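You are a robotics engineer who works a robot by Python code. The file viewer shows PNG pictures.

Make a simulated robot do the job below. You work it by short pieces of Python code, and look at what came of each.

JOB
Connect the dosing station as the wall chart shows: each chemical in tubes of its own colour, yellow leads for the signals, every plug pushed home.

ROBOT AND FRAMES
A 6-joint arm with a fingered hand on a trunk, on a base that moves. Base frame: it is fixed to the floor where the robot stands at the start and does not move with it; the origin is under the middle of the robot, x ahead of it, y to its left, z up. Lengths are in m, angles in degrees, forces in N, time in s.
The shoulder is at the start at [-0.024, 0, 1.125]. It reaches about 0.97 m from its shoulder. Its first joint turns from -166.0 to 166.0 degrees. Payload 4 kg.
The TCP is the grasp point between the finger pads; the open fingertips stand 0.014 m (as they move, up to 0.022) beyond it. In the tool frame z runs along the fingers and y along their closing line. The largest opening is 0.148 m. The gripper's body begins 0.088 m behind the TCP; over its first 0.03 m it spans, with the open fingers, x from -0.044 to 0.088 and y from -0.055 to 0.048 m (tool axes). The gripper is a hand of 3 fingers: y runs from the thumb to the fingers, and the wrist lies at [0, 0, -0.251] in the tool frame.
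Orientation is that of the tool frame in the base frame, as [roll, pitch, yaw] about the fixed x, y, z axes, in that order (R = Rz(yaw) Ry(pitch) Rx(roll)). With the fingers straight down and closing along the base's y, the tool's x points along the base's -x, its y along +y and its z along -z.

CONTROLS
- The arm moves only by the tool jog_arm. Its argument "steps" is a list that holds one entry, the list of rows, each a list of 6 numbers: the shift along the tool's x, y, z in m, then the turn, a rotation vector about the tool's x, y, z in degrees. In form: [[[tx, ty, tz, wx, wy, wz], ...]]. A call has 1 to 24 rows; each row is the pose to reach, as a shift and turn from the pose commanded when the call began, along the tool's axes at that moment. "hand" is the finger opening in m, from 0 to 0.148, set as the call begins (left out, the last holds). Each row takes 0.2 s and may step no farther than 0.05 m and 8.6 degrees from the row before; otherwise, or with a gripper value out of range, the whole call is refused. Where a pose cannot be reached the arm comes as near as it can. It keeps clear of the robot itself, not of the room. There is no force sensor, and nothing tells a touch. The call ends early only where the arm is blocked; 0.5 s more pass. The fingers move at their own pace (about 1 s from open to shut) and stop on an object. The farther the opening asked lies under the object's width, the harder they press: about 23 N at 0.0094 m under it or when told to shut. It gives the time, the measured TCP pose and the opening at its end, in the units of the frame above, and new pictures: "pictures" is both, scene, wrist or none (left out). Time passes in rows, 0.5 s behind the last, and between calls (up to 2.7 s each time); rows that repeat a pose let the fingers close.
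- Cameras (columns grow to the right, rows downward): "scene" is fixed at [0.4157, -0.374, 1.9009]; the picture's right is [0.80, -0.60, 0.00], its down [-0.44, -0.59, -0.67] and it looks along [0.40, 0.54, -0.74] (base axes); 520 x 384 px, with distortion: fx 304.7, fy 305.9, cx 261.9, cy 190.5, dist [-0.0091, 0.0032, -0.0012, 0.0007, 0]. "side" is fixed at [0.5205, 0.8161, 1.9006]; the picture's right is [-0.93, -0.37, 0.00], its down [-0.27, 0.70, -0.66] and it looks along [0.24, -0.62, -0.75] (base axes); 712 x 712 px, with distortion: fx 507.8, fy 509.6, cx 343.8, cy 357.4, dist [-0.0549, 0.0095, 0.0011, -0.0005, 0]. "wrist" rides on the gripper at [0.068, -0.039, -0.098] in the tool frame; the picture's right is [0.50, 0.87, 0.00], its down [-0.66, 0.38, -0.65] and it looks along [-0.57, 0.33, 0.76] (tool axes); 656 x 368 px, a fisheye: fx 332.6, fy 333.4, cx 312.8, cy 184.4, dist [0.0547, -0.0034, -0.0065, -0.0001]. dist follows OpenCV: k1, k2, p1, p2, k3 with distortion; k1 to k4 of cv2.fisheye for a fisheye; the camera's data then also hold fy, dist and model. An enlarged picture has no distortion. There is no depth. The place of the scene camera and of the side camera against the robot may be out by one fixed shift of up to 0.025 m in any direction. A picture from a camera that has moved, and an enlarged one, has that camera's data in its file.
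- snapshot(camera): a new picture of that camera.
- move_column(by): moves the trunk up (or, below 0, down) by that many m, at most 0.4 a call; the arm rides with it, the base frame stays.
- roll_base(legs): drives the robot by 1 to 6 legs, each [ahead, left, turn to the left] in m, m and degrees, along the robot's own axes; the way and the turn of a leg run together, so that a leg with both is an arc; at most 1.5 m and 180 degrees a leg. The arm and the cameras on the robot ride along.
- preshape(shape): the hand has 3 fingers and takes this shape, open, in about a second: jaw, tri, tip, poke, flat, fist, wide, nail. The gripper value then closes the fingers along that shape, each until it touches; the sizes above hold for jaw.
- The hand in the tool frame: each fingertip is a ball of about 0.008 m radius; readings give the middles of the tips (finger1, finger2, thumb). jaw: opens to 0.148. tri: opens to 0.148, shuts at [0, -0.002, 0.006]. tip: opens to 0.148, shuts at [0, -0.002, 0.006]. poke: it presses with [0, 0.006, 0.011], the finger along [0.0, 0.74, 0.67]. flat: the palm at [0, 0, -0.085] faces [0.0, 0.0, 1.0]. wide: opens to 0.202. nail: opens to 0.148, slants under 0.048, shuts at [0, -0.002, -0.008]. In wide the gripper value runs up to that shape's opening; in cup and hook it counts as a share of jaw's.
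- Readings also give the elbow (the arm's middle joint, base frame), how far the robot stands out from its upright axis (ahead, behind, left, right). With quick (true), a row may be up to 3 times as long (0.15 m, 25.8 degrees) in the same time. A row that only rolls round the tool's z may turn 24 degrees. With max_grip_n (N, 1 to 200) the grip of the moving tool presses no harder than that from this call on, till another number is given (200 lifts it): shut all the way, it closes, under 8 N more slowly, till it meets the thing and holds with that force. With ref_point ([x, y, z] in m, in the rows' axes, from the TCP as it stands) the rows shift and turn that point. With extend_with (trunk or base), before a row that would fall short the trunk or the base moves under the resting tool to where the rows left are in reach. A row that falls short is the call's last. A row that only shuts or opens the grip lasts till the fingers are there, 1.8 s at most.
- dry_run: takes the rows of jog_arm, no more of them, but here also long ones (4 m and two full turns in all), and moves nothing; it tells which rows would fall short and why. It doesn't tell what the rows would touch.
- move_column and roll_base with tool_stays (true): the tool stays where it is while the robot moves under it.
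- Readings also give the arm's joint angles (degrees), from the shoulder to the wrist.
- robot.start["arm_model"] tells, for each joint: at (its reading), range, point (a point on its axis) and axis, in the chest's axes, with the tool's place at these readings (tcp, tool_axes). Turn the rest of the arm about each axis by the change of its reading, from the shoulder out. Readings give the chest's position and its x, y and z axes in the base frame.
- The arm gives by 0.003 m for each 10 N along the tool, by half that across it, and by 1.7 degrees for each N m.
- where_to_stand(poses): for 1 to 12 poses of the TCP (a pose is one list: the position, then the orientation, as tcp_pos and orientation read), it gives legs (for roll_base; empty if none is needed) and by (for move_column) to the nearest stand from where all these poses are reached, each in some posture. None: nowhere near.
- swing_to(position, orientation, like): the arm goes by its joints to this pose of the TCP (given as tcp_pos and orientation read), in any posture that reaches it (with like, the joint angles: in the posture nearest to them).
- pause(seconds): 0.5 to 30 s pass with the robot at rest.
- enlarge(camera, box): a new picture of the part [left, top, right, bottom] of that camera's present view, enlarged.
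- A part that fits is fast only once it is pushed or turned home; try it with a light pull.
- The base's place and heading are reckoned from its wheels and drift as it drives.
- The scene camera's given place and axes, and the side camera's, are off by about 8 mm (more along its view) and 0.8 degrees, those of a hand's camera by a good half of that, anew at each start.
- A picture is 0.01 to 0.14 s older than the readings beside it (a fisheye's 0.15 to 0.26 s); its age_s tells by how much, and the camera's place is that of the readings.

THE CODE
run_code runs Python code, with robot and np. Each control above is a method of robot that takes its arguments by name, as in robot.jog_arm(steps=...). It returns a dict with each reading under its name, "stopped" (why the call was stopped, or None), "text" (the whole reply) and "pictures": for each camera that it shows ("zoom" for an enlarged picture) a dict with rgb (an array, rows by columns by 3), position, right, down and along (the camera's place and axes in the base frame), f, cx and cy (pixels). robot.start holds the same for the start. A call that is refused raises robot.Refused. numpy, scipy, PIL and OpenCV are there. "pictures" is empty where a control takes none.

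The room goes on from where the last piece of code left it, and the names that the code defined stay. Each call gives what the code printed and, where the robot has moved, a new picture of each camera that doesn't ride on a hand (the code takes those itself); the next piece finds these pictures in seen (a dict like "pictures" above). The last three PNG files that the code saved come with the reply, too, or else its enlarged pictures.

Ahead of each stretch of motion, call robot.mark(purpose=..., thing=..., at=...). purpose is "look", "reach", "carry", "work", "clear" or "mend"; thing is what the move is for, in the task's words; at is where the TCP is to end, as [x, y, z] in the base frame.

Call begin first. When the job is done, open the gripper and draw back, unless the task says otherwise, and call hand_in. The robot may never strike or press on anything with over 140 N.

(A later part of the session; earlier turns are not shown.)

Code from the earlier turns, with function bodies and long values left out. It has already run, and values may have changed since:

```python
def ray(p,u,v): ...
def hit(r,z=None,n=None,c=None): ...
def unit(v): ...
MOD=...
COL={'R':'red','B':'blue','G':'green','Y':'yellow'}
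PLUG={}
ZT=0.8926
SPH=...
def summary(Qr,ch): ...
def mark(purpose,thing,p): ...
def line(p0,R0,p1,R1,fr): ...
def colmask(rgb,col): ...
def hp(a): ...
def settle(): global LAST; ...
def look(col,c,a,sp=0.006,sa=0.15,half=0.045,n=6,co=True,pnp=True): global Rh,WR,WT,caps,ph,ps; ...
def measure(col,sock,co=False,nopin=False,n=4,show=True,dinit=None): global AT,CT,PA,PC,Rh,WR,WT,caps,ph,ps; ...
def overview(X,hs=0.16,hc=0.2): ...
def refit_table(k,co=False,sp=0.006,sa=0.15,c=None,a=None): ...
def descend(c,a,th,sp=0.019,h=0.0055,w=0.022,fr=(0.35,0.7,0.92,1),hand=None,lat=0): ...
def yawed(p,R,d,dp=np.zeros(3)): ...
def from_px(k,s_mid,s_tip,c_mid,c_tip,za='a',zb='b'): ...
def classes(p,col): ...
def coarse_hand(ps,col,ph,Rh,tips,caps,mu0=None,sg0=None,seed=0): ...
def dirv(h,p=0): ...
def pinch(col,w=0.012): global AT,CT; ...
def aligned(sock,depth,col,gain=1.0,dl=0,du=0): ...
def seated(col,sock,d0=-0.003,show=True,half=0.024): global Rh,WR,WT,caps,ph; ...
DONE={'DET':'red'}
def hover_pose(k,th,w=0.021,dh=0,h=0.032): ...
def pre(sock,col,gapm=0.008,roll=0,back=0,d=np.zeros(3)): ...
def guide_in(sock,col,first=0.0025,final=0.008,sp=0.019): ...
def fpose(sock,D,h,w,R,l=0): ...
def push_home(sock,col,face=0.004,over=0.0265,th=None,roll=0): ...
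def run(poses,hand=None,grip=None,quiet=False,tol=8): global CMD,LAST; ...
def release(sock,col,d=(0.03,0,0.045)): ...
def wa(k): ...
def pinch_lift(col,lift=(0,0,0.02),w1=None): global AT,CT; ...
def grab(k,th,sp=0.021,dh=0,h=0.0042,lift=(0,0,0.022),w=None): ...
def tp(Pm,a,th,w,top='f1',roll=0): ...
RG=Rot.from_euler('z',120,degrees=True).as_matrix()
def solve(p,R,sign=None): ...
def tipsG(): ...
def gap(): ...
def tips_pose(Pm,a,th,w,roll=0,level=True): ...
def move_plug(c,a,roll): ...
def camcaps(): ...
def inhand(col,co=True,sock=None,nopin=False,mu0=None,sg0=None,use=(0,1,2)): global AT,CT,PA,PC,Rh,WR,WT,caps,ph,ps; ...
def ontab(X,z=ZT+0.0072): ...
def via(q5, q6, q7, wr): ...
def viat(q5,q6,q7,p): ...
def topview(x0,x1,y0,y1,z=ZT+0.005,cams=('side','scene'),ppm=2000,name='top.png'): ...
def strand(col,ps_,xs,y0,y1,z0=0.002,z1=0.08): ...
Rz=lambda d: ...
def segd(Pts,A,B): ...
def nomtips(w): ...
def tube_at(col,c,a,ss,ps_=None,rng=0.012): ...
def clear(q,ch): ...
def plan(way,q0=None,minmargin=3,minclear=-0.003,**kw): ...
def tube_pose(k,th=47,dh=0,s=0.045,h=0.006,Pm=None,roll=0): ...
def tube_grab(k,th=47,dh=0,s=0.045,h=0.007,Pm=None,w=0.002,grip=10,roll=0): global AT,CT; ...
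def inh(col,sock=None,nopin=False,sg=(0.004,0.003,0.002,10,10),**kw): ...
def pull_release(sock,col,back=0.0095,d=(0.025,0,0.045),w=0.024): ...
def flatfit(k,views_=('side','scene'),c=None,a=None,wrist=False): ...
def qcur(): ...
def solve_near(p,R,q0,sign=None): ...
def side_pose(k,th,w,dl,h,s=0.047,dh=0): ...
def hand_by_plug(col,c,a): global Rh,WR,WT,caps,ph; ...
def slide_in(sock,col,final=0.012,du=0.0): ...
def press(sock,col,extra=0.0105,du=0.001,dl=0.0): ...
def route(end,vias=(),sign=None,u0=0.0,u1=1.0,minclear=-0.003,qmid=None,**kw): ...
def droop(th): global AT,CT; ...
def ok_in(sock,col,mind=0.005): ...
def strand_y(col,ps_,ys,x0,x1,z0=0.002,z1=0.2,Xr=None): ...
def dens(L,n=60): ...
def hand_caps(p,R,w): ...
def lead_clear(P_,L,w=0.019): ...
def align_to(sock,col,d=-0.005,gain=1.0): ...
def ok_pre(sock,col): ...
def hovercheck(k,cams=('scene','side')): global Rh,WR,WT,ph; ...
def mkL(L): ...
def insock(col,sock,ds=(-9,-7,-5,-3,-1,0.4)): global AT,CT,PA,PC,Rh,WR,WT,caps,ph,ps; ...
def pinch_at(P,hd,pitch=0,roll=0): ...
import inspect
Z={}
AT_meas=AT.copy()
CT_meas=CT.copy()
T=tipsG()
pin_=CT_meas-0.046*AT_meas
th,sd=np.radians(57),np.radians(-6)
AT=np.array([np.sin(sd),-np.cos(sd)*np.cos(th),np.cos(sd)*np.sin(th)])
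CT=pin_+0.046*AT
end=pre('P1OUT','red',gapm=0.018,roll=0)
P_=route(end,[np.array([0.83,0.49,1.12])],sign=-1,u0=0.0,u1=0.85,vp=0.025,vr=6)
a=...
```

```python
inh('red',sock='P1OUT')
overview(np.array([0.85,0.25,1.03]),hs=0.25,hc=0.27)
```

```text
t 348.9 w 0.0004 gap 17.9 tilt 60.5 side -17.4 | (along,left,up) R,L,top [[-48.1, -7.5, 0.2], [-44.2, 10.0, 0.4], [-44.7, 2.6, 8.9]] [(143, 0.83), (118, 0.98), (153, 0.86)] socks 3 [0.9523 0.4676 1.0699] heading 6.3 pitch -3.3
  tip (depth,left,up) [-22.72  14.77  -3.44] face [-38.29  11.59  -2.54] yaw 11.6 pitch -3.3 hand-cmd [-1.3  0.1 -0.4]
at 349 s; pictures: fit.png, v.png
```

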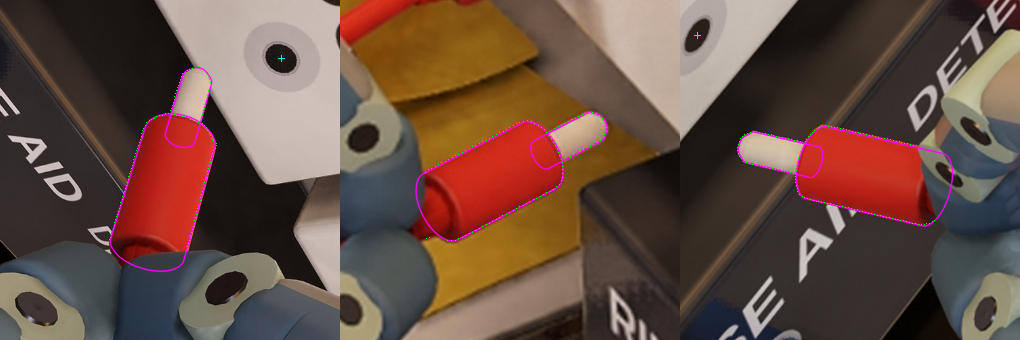

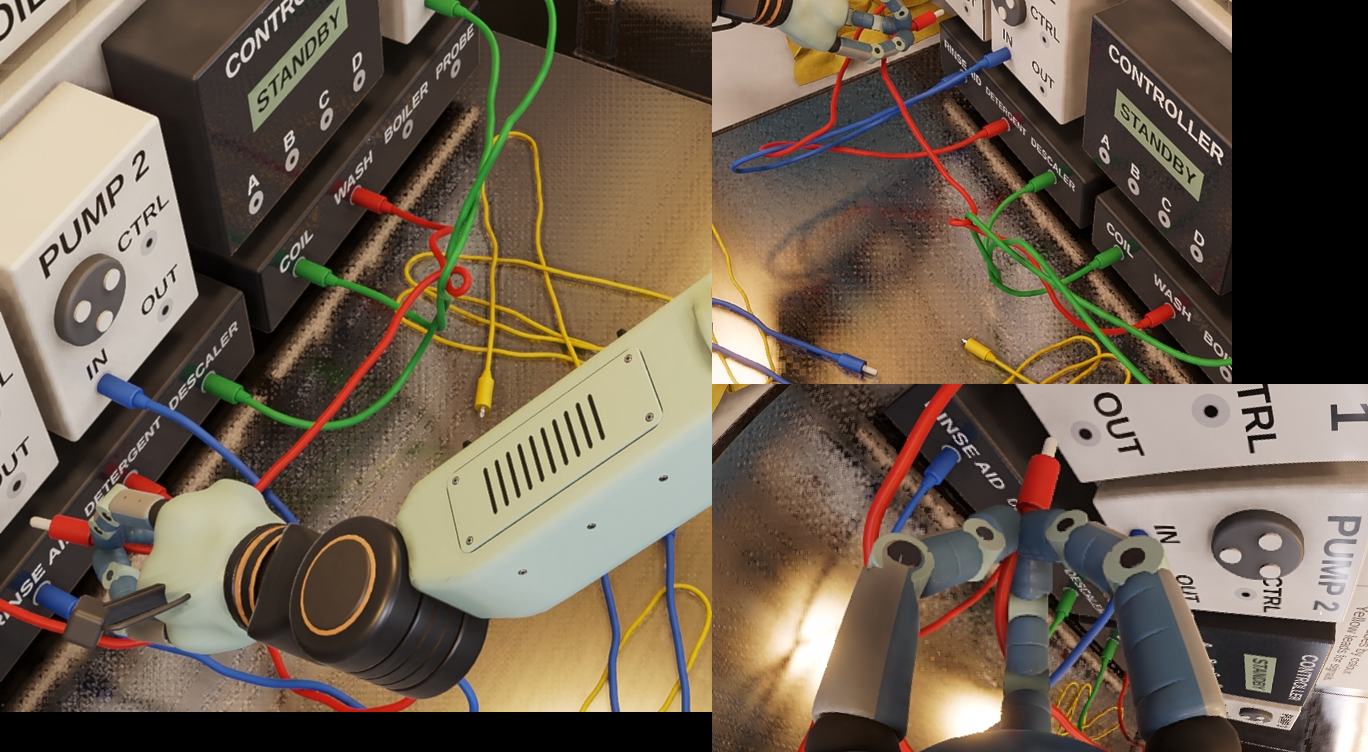

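```python
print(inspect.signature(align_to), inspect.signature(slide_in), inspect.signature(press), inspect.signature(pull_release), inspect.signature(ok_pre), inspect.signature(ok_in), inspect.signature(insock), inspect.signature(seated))
align_to('P1OUT','red')
```

```text
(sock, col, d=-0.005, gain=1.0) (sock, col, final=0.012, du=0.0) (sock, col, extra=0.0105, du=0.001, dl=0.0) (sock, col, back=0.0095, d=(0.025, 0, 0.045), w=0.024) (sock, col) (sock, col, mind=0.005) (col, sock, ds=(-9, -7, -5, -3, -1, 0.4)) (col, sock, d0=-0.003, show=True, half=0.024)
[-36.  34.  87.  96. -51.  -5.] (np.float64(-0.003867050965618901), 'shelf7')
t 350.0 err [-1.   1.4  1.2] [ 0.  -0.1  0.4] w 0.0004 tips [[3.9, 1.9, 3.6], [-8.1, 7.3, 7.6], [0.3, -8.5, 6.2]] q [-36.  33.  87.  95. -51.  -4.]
at 350 s; pictures: scene, side
```

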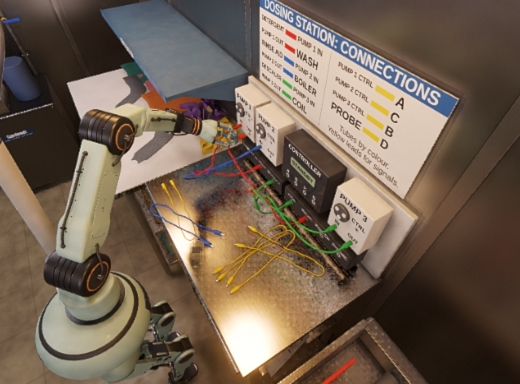

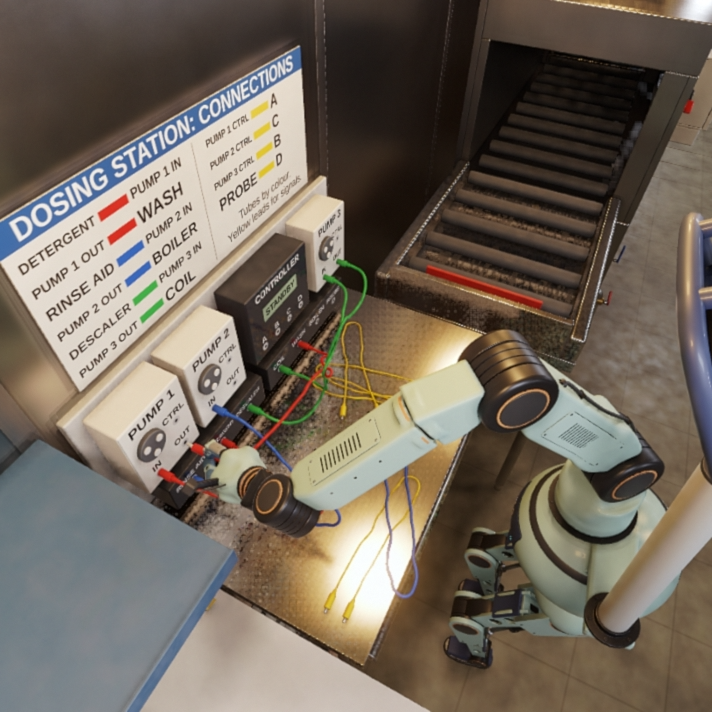

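```python
inh('red',sock='P1OUT',sg=(.002,.002,.002,5,5))
```

```text
t 350.0 w 0.0004 gap 17.9 tilt 60.6 side -17.7 | (along,left,up) R,L,top [[-47.9, -7.4, 0.4], [-43.9, 10.1, 0.6], [-44.4, 2.7, 9.1]] [(133, 0.88), (132, 0.7), (139, 0.82)] socks 6 [0.9687 0.4556 1.0731] heading -4.8 pitch -0.1
  tip (depth,left,up) [-4.98  1.3   0.64] face [-20.9    1.17   0.66] yaw 0.5 pitch -0.1 hand-cmd [-1.   1.   0.5]
at 350 s; pictures: fit.png
```

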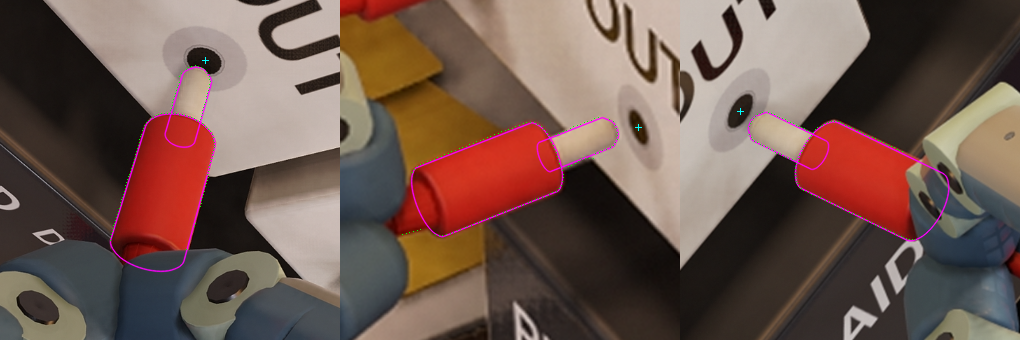

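```python
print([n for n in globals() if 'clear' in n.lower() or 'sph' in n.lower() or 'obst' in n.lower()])
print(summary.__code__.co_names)
overview(np.array([0.76,0.57,1.2]),hs=0.16,hc=0.2)
```

```text
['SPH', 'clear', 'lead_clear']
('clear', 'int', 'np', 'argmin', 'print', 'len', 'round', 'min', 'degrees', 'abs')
at 350 s; pictures: v.png
```

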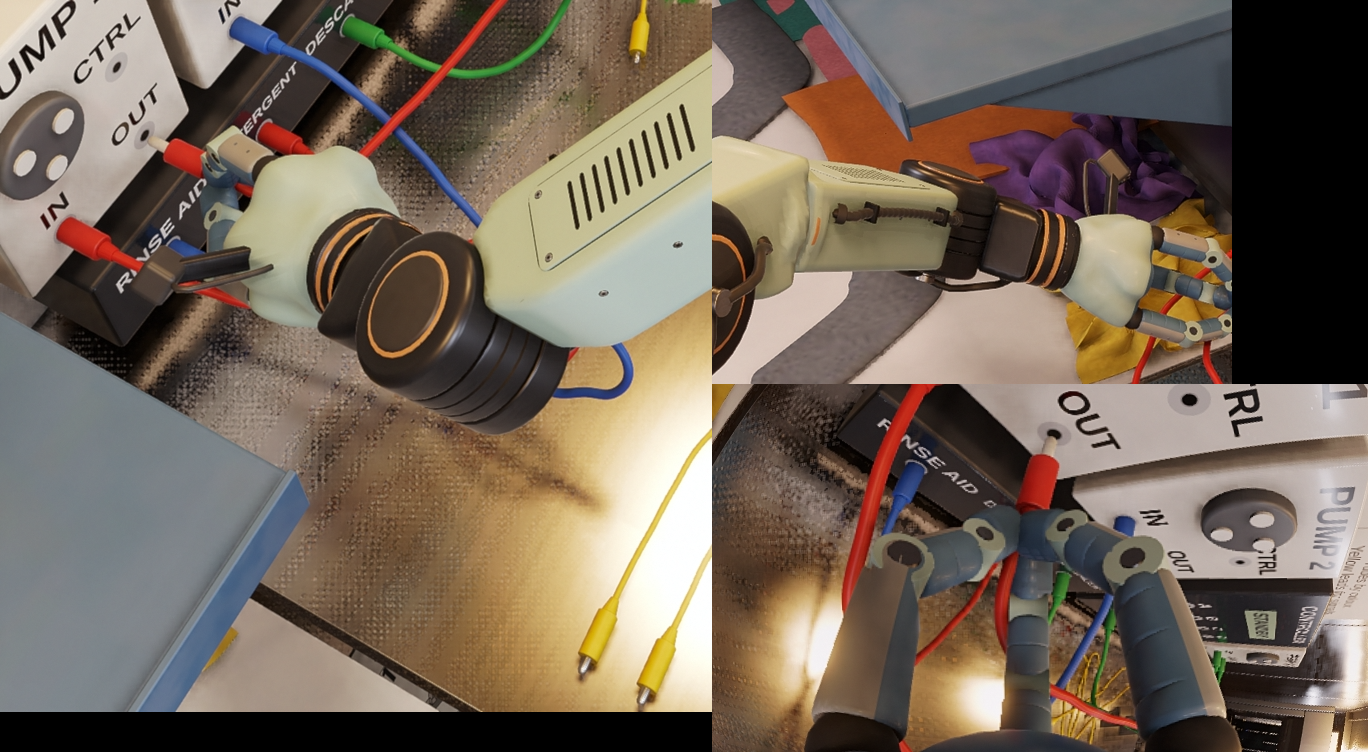

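```python
print(ok_pre('P1OUT','red'))
slide_in('P1OUT','red')
```

```text
True
t 351.5 err [-1.9  1.7  1.2] [-0.  -0.1  0.2] w 0.0003 tips [[3.9, 1.9, 3.6], [-8.1, 7.3, 7.6], [0.3, -8.5, 6.2]] q [-35.  35.  84.  97. -50.  -7.]
at 352 s; pictures: scene, side
```

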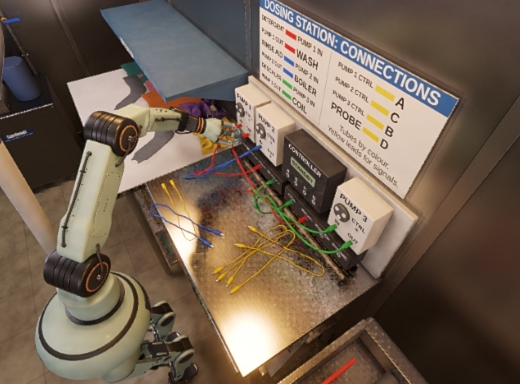

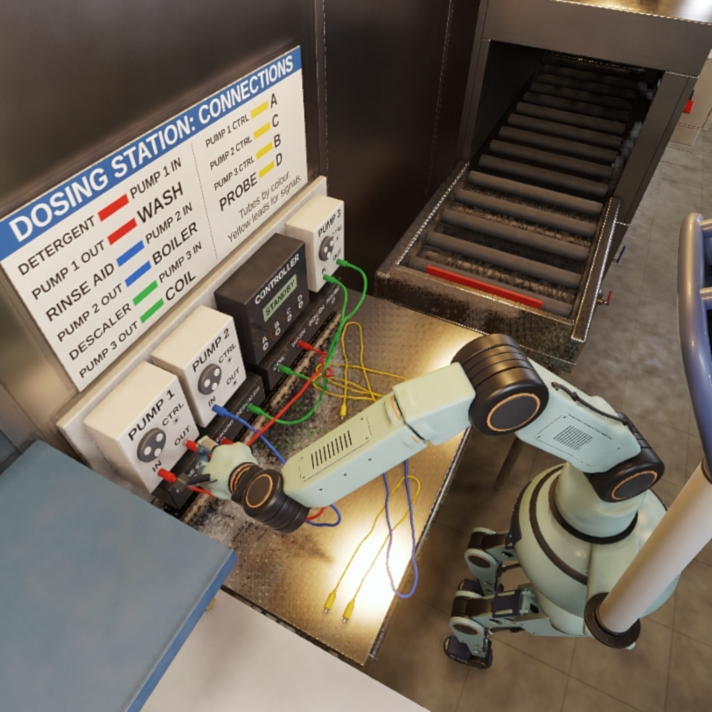

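```python
insock('red','P1OUT'); print(ok_in('P1OUT','red'))
```

```text
P1OUT face [-5.85 -0.23 -0.09] yaw 0.2 pitch 0.6 [(94, 0.78), (90, 0.86)] pinch behind face 44.8 gap 17.9 hand-cmd [-1.8  1.1  0.3]
True
at 352 s; pictures: fit.png
```

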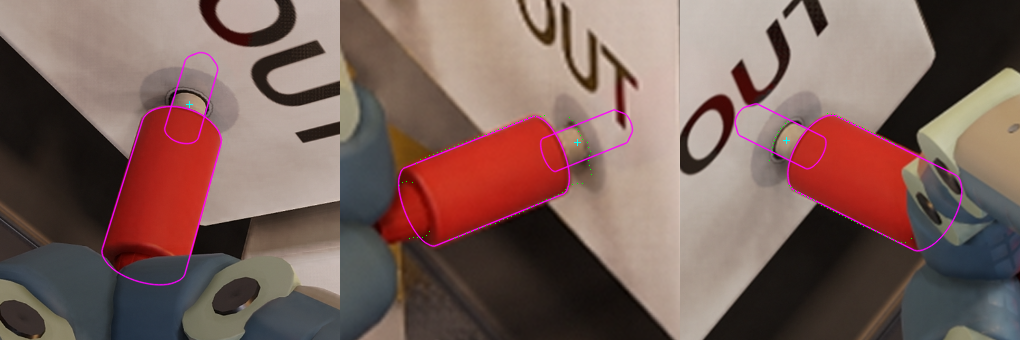

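```python
press('P1OUT','red',du=0.0005)
```

```text
t 352.9 err [-6.8  3.4  1.5] [-0.   0.1  0.2] w 0.0002 tips [[3.0, 2.0, 2.6], [-9.5, 7.4, 7.2], [-0.3, -7.3, 5.8]] q [-34.  37.  81.  98. -50.  -9.]
at 353 s; pictures: scene, side
```

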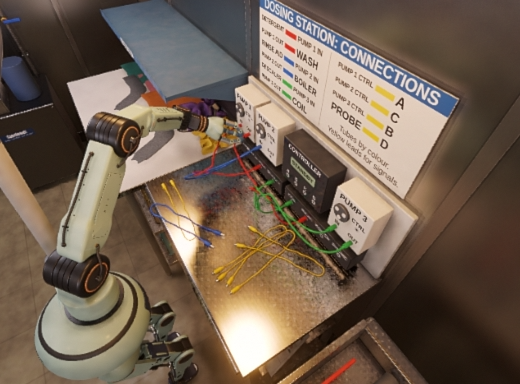

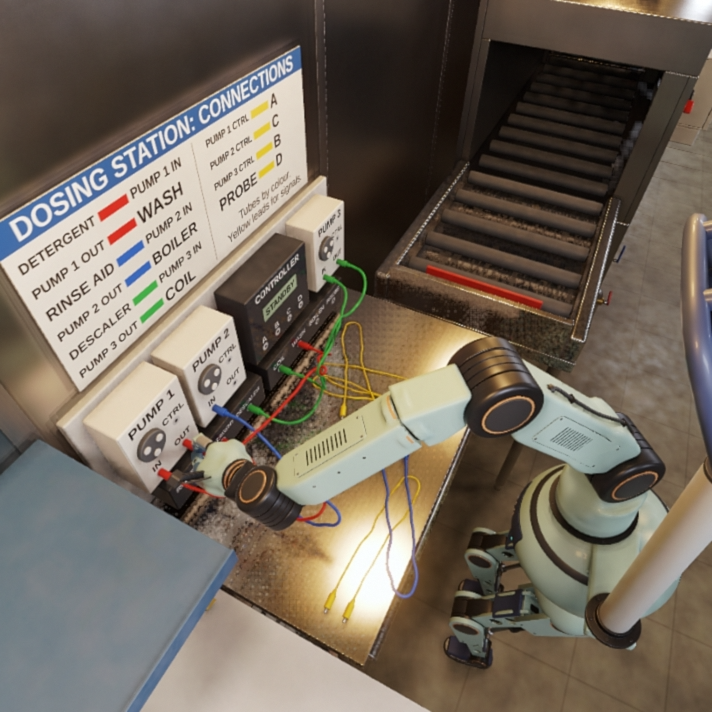

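```python
insock('red','P1OUT')
```

```text
P1OUT face [ 0.56 -0.09  0.07] yaw -1.2 pitch 1.4 [(87, 0.82), (78, 1.0)] pinch behind face 41.8 gap 17.4 hand-cmd [-7.9  1.3  1.2]
at 353 s; pictures: fit.png
```

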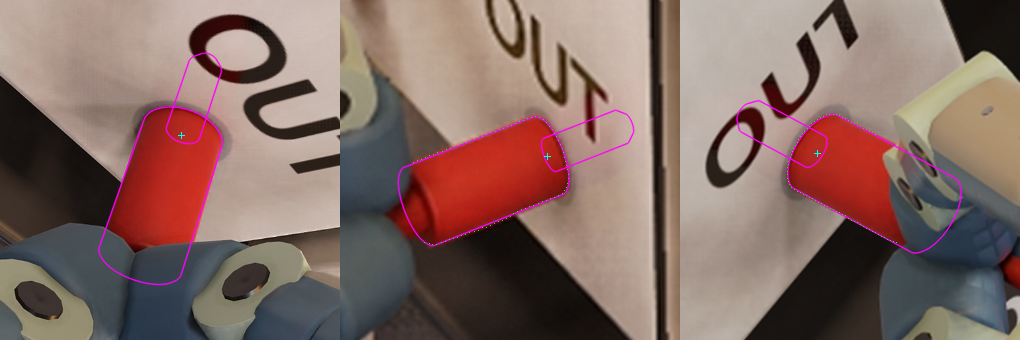

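```python
pull_release('P1OUT','red',back=0.010,d=(0.022,-0.004,0.045),w=0.022)
```

```text
t 353.6 err [-1.4  1.8  1.6] [-0.  -0.2  0.4] w 0.0002 tips [[2.0, 2.3, 3.4], [-9.5, 7.4, 7.2], [-0.3, -7.3, 5.8]] q [-35.  36.  82.  97. -50.  -8.]
t 355.7 err [-1.2  1.   1.2] [-0.1  0.   0.3] w 0.0221 tips [[15.8, 9.5, 7.0], [-16.6, 9.5, 5.4], [0.3, -19.0, 6.0]] q [-36.  30.  85. 100. -52. -11.]
at 356 s; pictures: scene, side
```

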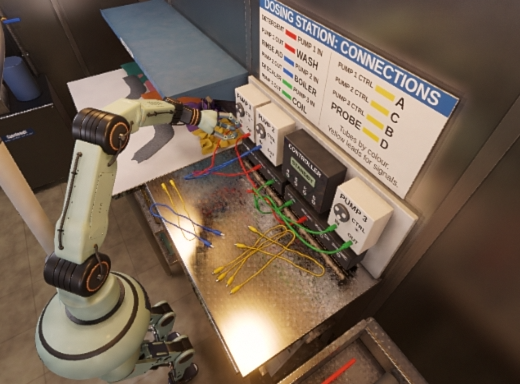

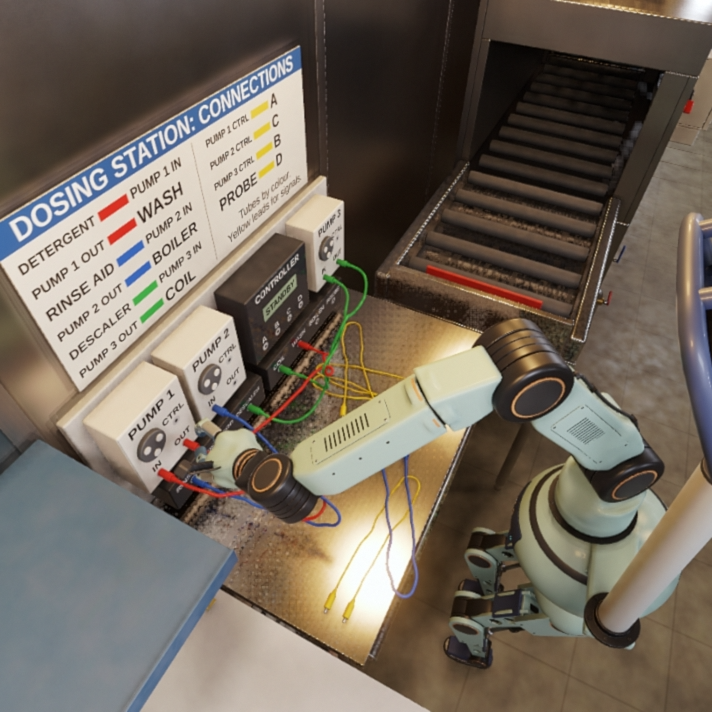

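```python
for s,c in [('WASH','red'),('DESC','green'),('P3IN','green'),('COIL','green'),('P3OUT','green'),('P1OUT','red')]:
    try: print(s, seated(c,s,0))
    except Exception as e: print(s,'ERR',e)
overview(np.array([0.80,0.15,0.98]),hs=0.33,hc=0.36)
```

```text
WASH face [0.35 0.01 0.16] yaw -1.0 pitch -1.3 [(142, 0.68), (114, 0.59), (126, 0.9)]
WASH (array([0.9523, 0.0491, 0.9578]), array([ 0.9936, -0.1104, -0.0226]))
DESC face [ 0.19 -0.06  0.24] yaw 0.7 pitch 1.4 [(102, 0.55), (127, 0.75)]
DESC (array([0.9726, 0.2681, 0.9577]), array([ 0.9965, -0.0794,  0.0246]))
P3IN face [-0.1   0.48 -0.04] yaw -2.9 pitch 0.1 [(130, 0.63), (132, 0.85)]
P3IN (array([ 0.9394, -0.0848,  1.0727]), array([ 0.9899, -0.1419,  0.0011]))
COIL face [0.38 0.02 0.16] yaw 0.1 pitch 0.8 [(142, 0.85), (111, 0.6), (131, 0.78)]
COIL (array([0.9607, 0.1387, 0.9578]), array([ 0.9958, -0.0909,  0.0133]))
P3OUT face [0.52 0.12 0.09] yaw -0.6 pitch 0.5 [(131, 0.71), (136, 0.78)]
P3OUT (array([ 0.9334, -0.1549,  1.0728]), array([ 0.9946, -0.1032,  0.0085]))
P1OUT face [ 0.27 -0.35 -0.12] yaw 1.8 pitch 0.9 [(117, 0.66), (102, 0.85), (111, 0.95)]
P1OUT (array([0.9896, 0.4522, 1.0724]), array([ 0.998 , -0.0606,  0.0155]))
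at 356 s; pictures: seat.png, v.png
```

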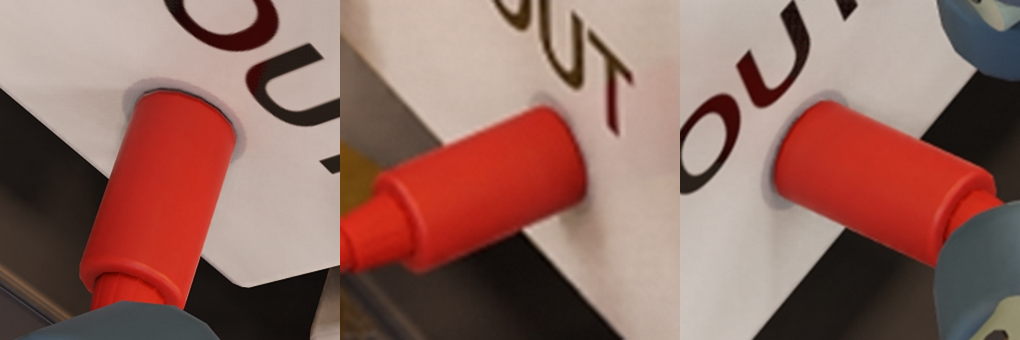

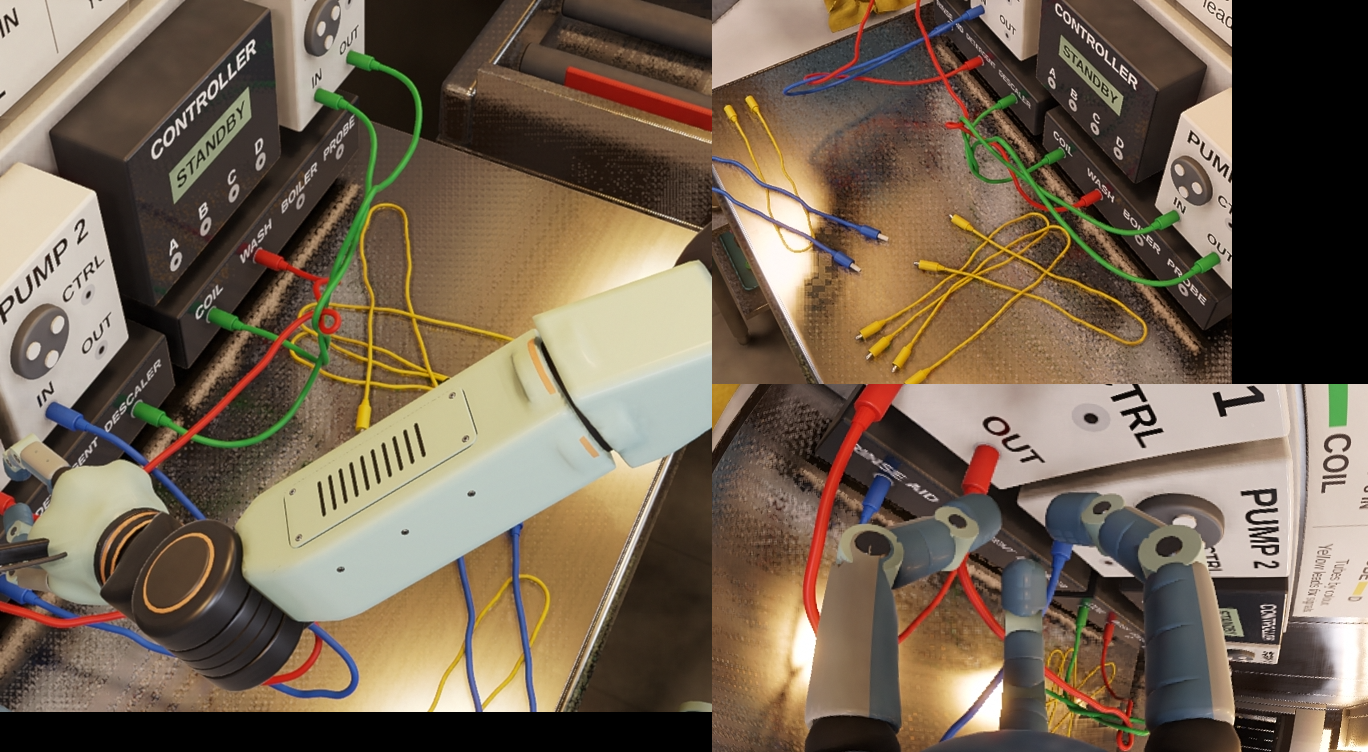

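```python
DONE['P1OUT']='R2b'
print(DONE)
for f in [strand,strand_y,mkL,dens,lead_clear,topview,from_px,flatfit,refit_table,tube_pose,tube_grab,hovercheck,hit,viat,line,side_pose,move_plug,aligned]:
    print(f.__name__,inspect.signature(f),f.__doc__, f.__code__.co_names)
print(SPH)
overview(np.array([0.85,0.03,1.02]),hs=0.2,hc=0.24)
```

```text
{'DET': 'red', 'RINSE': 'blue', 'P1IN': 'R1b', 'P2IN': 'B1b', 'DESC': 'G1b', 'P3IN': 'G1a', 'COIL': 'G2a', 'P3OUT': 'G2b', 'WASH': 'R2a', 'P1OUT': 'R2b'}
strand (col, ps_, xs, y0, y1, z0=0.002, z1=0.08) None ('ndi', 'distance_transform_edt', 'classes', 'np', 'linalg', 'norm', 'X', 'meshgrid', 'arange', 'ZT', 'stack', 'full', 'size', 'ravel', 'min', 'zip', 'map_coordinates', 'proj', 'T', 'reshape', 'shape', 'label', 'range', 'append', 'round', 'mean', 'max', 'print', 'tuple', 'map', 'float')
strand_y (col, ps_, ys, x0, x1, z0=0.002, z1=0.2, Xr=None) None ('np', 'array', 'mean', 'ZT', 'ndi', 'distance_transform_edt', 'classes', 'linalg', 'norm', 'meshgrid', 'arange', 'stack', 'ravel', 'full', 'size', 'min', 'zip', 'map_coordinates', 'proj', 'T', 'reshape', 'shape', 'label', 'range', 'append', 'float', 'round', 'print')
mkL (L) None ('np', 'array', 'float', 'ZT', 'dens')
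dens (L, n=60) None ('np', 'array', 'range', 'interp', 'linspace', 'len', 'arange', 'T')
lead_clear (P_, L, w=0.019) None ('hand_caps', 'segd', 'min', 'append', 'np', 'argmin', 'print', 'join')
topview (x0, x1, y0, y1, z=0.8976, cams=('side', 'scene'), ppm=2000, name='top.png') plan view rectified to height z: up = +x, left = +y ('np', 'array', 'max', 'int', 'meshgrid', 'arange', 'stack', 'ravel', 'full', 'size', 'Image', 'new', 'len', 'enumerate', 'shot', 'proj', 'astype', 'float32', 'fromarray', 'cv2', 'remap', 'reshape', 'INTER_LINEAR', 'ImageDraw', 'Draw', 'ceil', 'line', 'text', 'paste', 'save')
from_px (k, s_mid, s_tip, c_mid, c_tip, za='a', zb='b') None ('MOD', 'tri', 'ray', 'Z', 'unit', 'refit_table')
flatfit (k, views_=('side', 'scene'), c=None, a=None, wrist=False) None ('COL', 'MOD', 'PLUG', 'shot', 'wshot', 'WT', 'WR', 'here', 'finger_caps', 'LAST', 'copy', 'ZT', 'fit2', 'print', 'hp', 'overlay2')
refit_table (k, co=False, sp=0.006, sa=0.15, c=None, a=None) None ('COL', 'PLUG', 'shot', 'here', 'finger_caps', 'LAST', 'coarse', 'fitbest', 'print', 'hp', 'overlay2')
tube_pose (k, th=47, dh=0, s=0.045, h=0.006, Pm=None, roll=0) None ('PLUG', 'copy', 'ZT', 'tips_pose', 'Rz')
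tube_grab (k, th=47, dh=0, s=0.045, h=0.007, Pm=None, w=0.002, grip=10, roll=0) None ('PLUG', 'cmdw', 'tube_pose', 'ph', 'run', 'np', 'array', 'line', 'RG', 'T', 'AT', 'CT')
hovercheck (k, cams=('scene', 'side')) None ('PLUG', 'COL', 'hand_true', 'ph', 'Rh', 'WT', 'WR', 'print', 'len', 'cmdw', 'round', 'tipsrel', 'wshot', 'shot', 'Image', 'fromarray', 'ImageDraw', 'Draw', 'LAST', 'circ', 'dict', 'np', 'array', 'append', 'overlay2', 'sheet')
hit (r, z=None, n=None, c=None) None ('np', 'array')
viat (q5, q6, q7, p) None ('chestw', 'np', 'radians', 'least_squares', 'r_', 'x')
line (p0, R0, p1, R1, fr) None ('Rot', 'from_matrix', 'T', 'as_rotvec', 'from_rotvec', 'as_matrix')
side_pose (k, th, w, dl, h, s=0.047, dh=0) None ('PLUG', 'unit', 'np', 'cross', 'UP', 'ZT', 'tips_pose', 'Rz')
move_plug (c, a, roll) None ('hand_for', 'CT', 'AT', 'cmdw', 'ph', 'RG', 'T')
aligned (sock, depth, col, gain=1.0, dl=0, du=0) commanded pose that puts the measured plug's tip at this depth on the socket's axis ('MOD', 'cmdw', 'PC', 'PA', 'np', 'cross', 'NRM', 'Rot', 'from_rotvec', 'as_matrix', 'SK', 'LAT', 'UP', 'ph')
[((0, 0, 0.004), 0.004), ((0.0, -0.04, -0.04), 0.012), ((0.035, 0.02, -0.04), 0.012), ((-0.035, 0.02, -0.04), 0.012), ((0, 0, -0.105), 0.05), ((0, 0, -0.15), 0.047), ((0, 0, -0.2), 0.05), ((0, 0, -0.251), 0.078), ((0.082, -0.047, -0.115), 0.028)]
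at 356 s; pictures: v.png
```

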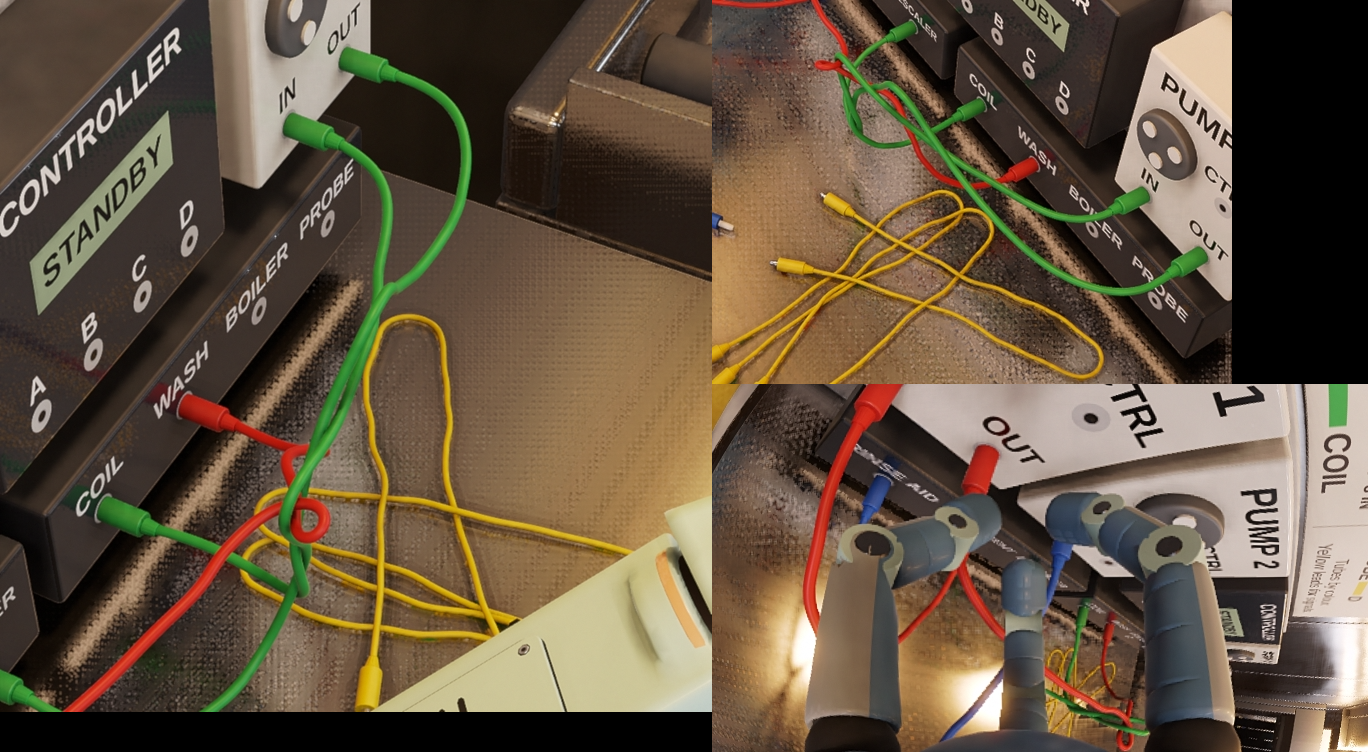

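```python
ps_=[Z['a'],Z['b']]
strand_y('green',ps_,np.arange(-0.16,0.28,0.02),0.76,0.93,0.02,0.22)
print()
strand_y('red',ps_,np.arange(0.05,0.30,0.02),0.76,0.93,0.02,0.22)
```

```text
-0.16 [(0.9142, 180.0), (0.9275, 181.0)]
-0.14 [(0.9292, 129.0), (0.8594, 177.0)]
-0.12 [(0.8925, 113.0), (0.8425, 175.0)]
-0.1 [(0.8836, 103.0), (0.8334, 172.0), (0.8945, 218.0)]
-0.08 [(0.8805, 87.0), (0.8776, 95.0), (0.8275, 173.0), (0.916, 182.0)]
-0.06 [(0.8762, 79.0), (0.8714, 90.0), (0.8293, 161.0), (0.8286, 162.0), (0.8279, 164.0), (0.8231, 176.0), (0.8708, 177.0)]
-0.04 [(0.8811, 60.0), (0.8489, 125.0), (0.8608, 171.0), (0.8592, 178.0)]
-0.02 [(0.8797, 59.0), (0.879, 61.0), (0.8671, 87.0), (0.8245, 174.0), (0.8524, 178.0)]
-0.0 [(0.8769, 62.0), (0.8617, 98.0), (0.8182, 191.0), (0.848, 172.0)]
0.02 [(0.8709, 77.0), (0.8692, 81.0), (0.8546, 115.0), (0.8405, 176.0), (0.8258, 182.0), (0.8251, 183.0), (0.8146, 203.0)]
0.04 [(0.8671, 83.0), (0.8664, 85.0), (0.8399, 155.0)]
0.06 [(0.8559, 114.0), (0.8343, 174.0)]
0.08 [(0.8454, 145.0), (0.8447, 146.0), (0.8296, 184.0)]
0.1 [(0.844, 140.0), (0.8383, 155.0), (0.8321, 170.0), (0.8238, 181.0), (0.8202, 188.0), (0.823, 210.0), (0.8206, 215.0)]
0.12 [(0.9061, 35.0), (0.8438, 113.0), (0.8255, 175.0), (0.8153, 197.0), (0.8174, 219.0)]
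0.14 [(0.9092, 64.0), (0.8419, 88.0), (0.841, 89.0), (0.8335, 156.0), (0.8328, 158.0), (0.8218, 184.0), (0.8125, 201.0)]
0.16 [(0.8324, 79.0), (0.8699, 86.0), (0.8689, 88.0), (0.8867, 90.0), (0.8678, 89.0), (0.8328, 157.0), (0.8321, 159.0), (0.8177, 193.0)]
0.18 [(0.8419, 52.0), (0.8243, 108.0), (0.8559, 113.0), (0.8741, 118.0), (0.8191, 191.0), (0.8118, 206.0), (0.8111, 208.0), (0.8104, 209.0), (0.8097, 210.0)]
0.2 [(0.8456, 44.0), (0.8342, 75.0), (0.8335, 77.0), (0.8304, 135.0), (0.8441, 140.0), (0.9055, 155.0)]
0.22 [(0.8536, 37.0)]
0.24 []
0.26 []
0.28 []

0.05 [(0.9246, 65.0)]
0.07 [(0.8692, 79.0), (0.8669, 82.0)]
0.09 [(0.8899, 34.0), (0.8867, 37.0), (0.886, 38.0), (0.8801, 45.0)]
0.11 [(0.8678, 69.0), (0.8667, 71.0), (0.8657, 74.0)]
0.13 [(0.8643, 87.0), (0.8636, 88.0), (0.8629, 90.0), (0.8592, 98.0), (0.8448, 152.0), (0.8398, 158.0)]
0.15 [(0.8395, 163.0)]
0.17 [(0.8692, 104.0)]
0.19 [(0.8849, 75.0), (0.8181, 171.0), (0.8078, 187.0), (0.8198, 212.0)]
0.21 [(0.9084, 37.0), (0.9077, 38.0), (0.907, 40.0), (0.9063, 41.0), (0.9056, 42.0), (0.9049, 44.0), (0.8971, 58.0), (0.8888, 71.0), (0.8361, 178.0)]
0.23 [(0.8658, 130.0), (0.8409, 175.0), (0.8223, 215.0), (0.8216, 216.0)]
0.25 [(0.8827, 105.0), (0.865, 131.0), (0.8643, 133.0), (0.8454, 172.0), (0.83, 208.0), (0.8293, 209.0), (0.8286, 210.0)]
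0.27 [(0.9007, 78.0), (0.858, 153.0), (0.8489, 173.0), (0.8412, 187.0)]
0.29 [(0.8619, 157.0), (0.8594, 159.0)]
at 356 s; pictures: none, as the robot has not moved
```

```python
G1L=dens([(0.904,-0.081,1.0726),(0.871,-0.06,1.069),(0.860,-0.04,1.067),(0.848,0,1.066),(0.834,0.06,1.067),(0.824,0.12,1.075),(0.82,0.18,1.08),(0.825,0.185,1.0),(0.845,0.2,0.94),(0.88,0.26,0.945),(0.937,0.271,0.9575)])
G2L=dens([(0.898,-0.151,1.0726),(0.859,-0.14,1.07),(0.8425,-0.12,1.068),(0.8275,-0.08,1.066),(0.8245,-0.02,1.067),(0.826,0.02,1.07),(0.835,0.08,1.06),(0.833,0.15,1.05),(0.832,0.17,0.975),(0.87,0.155,0.955),(0.925,0.142,0.9575)])
R2L=dens([(0.916,0.052,0.9575),(0.87,0.07,0.972),(0.86,0.13,1.0),(0.84,0.15,1.055),(0.818,0.19,1.064),(0.836,0.21,1.07),(0.845,0.25,1.065),(0.85,0.29,1.065),(0.86,0.37,1.065),(0.89,0.44,1.07),(0.953,0.456,1.0726)])
print({k:(v[0].round(3),round(float(np.degrees(np.arctan2(v[1][1],v[1][0]))))) for k,v in PLUG.items()}, COL)
overview(np.array([0.66,0.2,0.9]),hs=0.1,hc=0.1)
```

```text
Traceback (most recent call last):
  File "code278", line 2, in <module>
    G1L=dens([(0.904,-0.081,1.0726),(0.871,-0.06,1.069),(0.860,-0.04,1.067),(0.848,0,1.066),(0.834,0.06,1.067),(0.824,0.12,1.075),(0.82,0.18,1.08),(0.825,0.185,1.0),(0.845,0.2,0.94),(0.88,0.26,0.945),(0.937,0.271,0.9575)])
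  File "code196", line 5, in dens
    def dens(L,n=60): return np.array([np.interp(np.linspace(0,len(L)-1,n),np.arange(len(L)),L[:,j]) for j in range(3)]).T
                                                                                             ~^^^^^
TypeError: list indices must be integers or slices, not tuple
at 356 s; pictures: none, as the robot has not moved
```

```python
G1L=dens(np.array([(0.904,-0.081,1.0726),(0.871,-0.06,1.069),(0.860,-0.04,1.067),(0.848,0,1.066),(0.834,0.06,1.067),(0.824,0.12,1.075),(0.82,0.18,1.08),(0.825,0.185,1.0),(0.845,0.2,0.94),(0.88,0.26,0.945),(0.937,0.271,0.9575)]))
G2L=dens(np.array([(0.898,-0.151,1.0726),(0.859,-0.14,1.07),(0.8425,-0.12,1.068),(0.8275,-0.08,1.066),(0.8245,-0.02,1.067),(0.826,0.02,1.07),(0.835,0.08,1.06),(0.833,0.15,1.05),(0.832,0.17,0.975),(0.87,0.155,0.955),(0.925,0.142,0.9575)]))
R2L=dens(np.array([(0.916,0.052,0.9575),(0.87,0.07,0.972),(0.86,0.13,1.0),(0.84,0.15,1.055),(0.818,0.19,1.064),(0.836,0.21,1.07),(0.845,0.25,1.065),(0.85,0.29,1.065),(0.86,0.37,1.065),(0.89,0.44,1.07),(0.953,0.456,1.0726)]))
print({k:(v[0].round(3),round(float(np.degrees(np.arctan2(v[1][1],v[1][0]))))) for k,v in PLUG.items()}, COL)
overview(np.array([0.66,0.2,0.9]),hs=0.1,hc=0.1)
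```

```text
{'R1a': (array([0.956, 0.351, 0.901]), -33), 'R1b': (array([0.98, 0.49, 0.9 ]), -12), 'B1a': (array([0.744, 0.298, 0.9  ]), -142), 'B1b': (array([0.824, 0.323, 0.9  ]), -86), 'B2a': (array([0.659, 0.207, 0.9  ]), -79), 'B2b': (array([0.617, 0.199, 0.899]), -77), 'Y1a': (array([0.652, 0.576, 0.9  ]), 87), 'Y1b': (array([0.614, 0.579, 0.9  ]), 86), 'G1a': (array([0.945, 0.2  , 0.9  ]), 31), 'G1b': (array([0.874, 0.18 , 0.9  ]), 36), 'G2a': (array([ 0.803, -0.112,  0.9  ]), -68), 'G2b': (array([ 0.784, -0.107,  0.901]), -75), 'R2a': (array([ 0.609, -0.122,  0.9  ]), -125), 'R2b': (array([ 0.56 , -0.068,  0.9  ]), -147), 'Y2a': (array([0.743, 0.168, 0.899]), 114), 'Y2b': (array([0.699, 0.158, 0.899]), 119), 'Y3a': (array([ 0.567, -0.007,  0.9  ]), -166), 'Y3b': (array([0.557, 0.023, 0.899]), -168), 'Y4a': (array([0.556, 0.065, 0.899]), 175), 'Y4b': (array([0.556, 0.103, 0.899]), 173)} {'R': 'red', 'B': 'blue', 'G': 'green', 'Y': 'yellow'}
at 356 s; pictures: v.png
```

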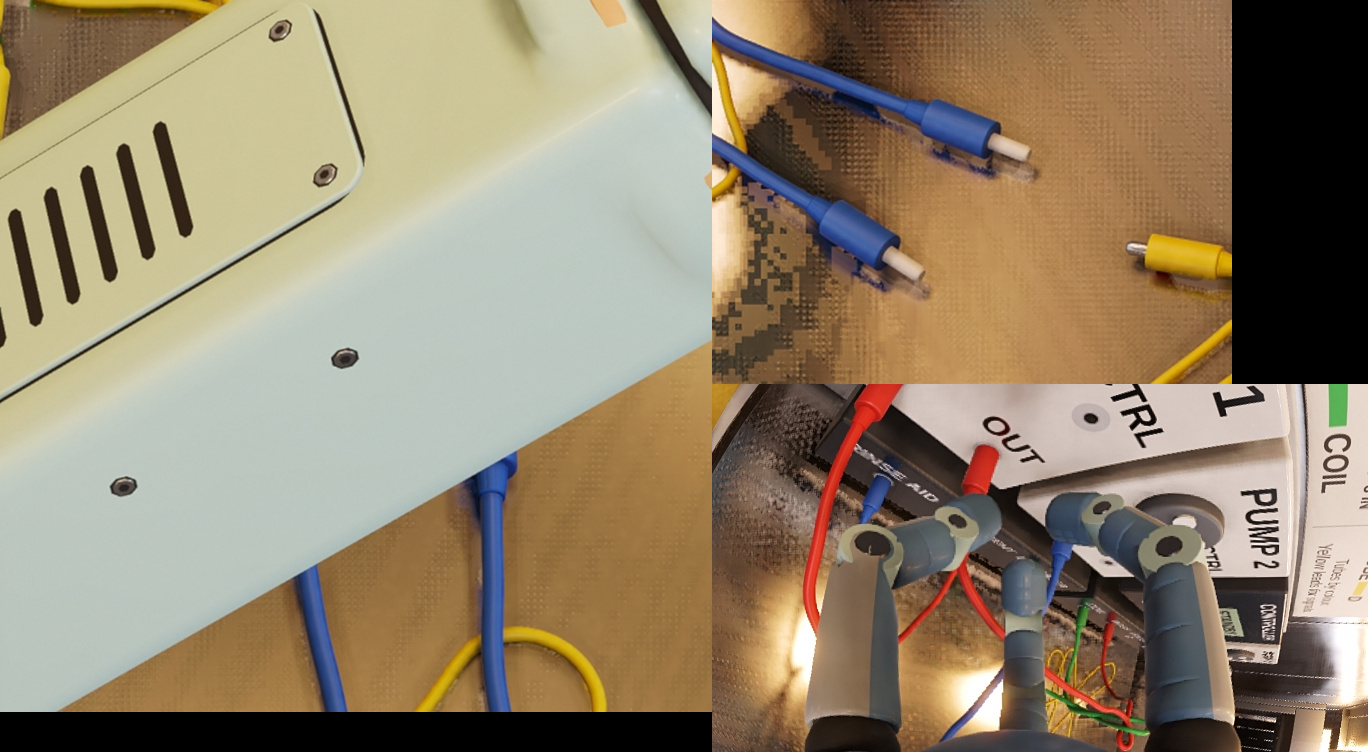

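```python
def px_flat(k,p,mid,tip,off=0):
    r=MOD[COL[k[0]]]
    zz=ZT+(0.0072 if k[0]!='Y' else 0.0062)
    m=hit(ray(p,mid[0]-off,mid[1]),z=zz); t=hit(ray(p,tip[0]-off,tip[1]),z=zz)
    a=unit(t-m); c=m+a*0.0133
    return c,a
print(MOD['blue'],MOD['yellow'])
c,a=px_flat('B2a',Z['b'],(960,127),(1030,153),712); print(c,a)
flatfit('B2a',('scene',),c,a)
c,a=px_flat('B2b',Z['b'],(858,232),(922,275),712); print(c,a)
flatfit('B2b',('scene',),c,a)
```

```text
Traceback (most recent call last):
  File "code280", line 8, in <module>
    print(MOD['blue'],MOD['yellow'])
          ~~~^^^^^^^^
KeyError: 'blue'
at 356 s; pictures: none, as the robot has not moved
```

```python
print(MOD)
def px_flat(k,p,mid,tip,off=0):
    zz=ZT+(0.0072 if k[0]!='Y' else 0.0062)
    m=hit(ray(p,mid[0]-off,mid[1]),z=zz); t=hit(ray(p,tip[0]-off,tip[1]),z=zz)
    a=unit(t-m); c=m+a*0.0133
    return c,a
c,a=px_flat('B2b',Z['b'],(858,232),(922,275),712); print(c,a)
flatfit('B2b',('scene',),c,a)
c,a=px_flat('B2a',Z['b'],(960,127),(1030,153),712); print(c,a)
flatfit('B2a',('scene',),c,a)
```

```text
{'tube': {'body': [(np.float64(-0.02675901793394959), np.float64(0.006823319489955375)), (np.float64(-0.02635901793394959), np.float64(0.0072233194899553755)), (-0.0004, np.float64(0.0072233194899553755)), (0, np.float64(0.006823319489955375))], 'pin': [(0, np.float64(0.003083088074404637)), (np.float64(0.014418851126135264), np.float64(0.003083088074404637)), (np.float64(0.015918851126135263), np.float64(0.001883088074404637))], 'rel': [(np.float64(-0.03625901793394959), 0.0036), (np.float64(-0.02675901793394959), np.float64(0.00520079003276787))], 'L': np.float64(0.02675901793394959), 'R': np.float64(0.0072233194899553755), 'pl': np.float64(0.015918851126135263), 'pr': np.float64(0.003083088074404637)},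 'sig': {'body': [(np.float64(-0.026435297072844942), np.float64(0.00585205601873498)), (np.float64(-0.02603529707284494), np.float64(0.00625205601873498)), (-0.0004, np.float64(0.00625205601873498)), (0, np.float64(0.00585205601873498))], 'pin': [(0, np.float64(0.0026676921910352225)), (np.float64(0.007075356787296674), np.float64(0.0026676921910352225)), (np.float64(0.009075356787296674), np.float64(0.0014676921910352226))], 'rel': [(np.float64(-0.03593529707284494), 0.0023), (np.float64(-0.026435297072844942), np.float64(0.0045014803334891855))], 'L': np.float64(0.026435297072844942), 'R': np.float64(0.00625205601873498), 'pl': np.float64(0.009075356787296674), 'pr': np.float64(0.0026676921910352225)}}
[0.6232 0.1986 0.8998] [ 0.2988 -0.9543  0.    ]
B2b [0.6231 0.1973 0.8998] heading -73.6 pitch 3.4 [(136, 0.7)]
[0.6803 0.2161 0.8998] [ 0.4989 -0.8667  0.    ]
B2a [0.6799 0.2155 0.8998] heading -62.4 pitch 2.5 [(138, 0.93)]
at 356 s; pictures: 2143_zoom.png, 2144_zoom.png
```

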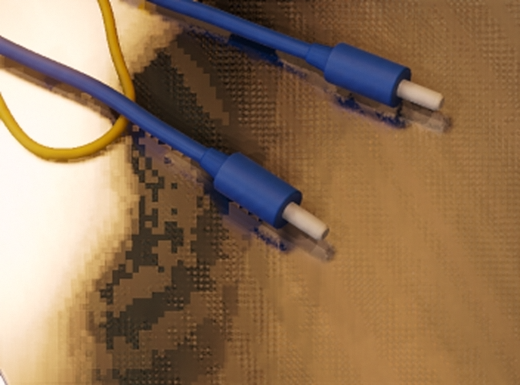

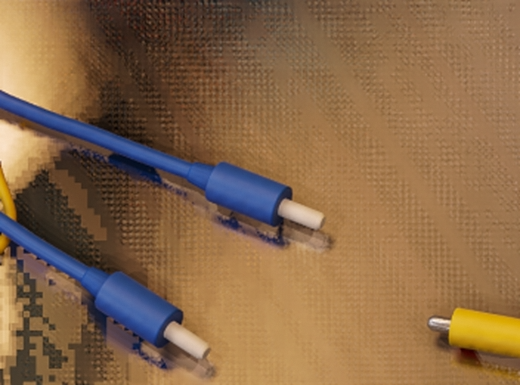

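```python
overview(np.array([0.76,0.40,1.0]),hs=0.17,hc=0.2)
strand('blue',[Z['a'],Z['b']],np.arange(0.66,0.94,0.02),0.33,0.58,0.01,0.2)
print()
strand('red',[Z['a'],Z['b']],np.arange(0.66,0.94,0.02),0.33,0.58,0.01,0.2)
```

```text
Traceback (most recent call last):
  File "code282", line 3, in <module>
    strand('blue',[Z['a'],Z['b']],np.arange(0.66,0.94,0.02),0.33,0.58,0.01,0.2)
    ~~~~~~^^^^^^^^^^^^^^^^^^^^^^^^^^^^^^^^^^^^^^^^^^^^^^^^^^^^^^^^^^^^^^^^^^^^^
  File "code113", line 4, in strand
    DT=[ndi.distance_transform_edt(classes(p,col)[0])/(p['f']/np.linalg.norm(X-p['position']))*1000 for p in ps_]; out=[]
                                                                             ~^~~~~~~~~~~~~~
ValueError: setting an array element with a sequence. The requested array has an inhomogeneous shape after 1 dimensions. The detected shape was (2,) + inhomogeneous part.
at 356 s; pictures: v.png
```

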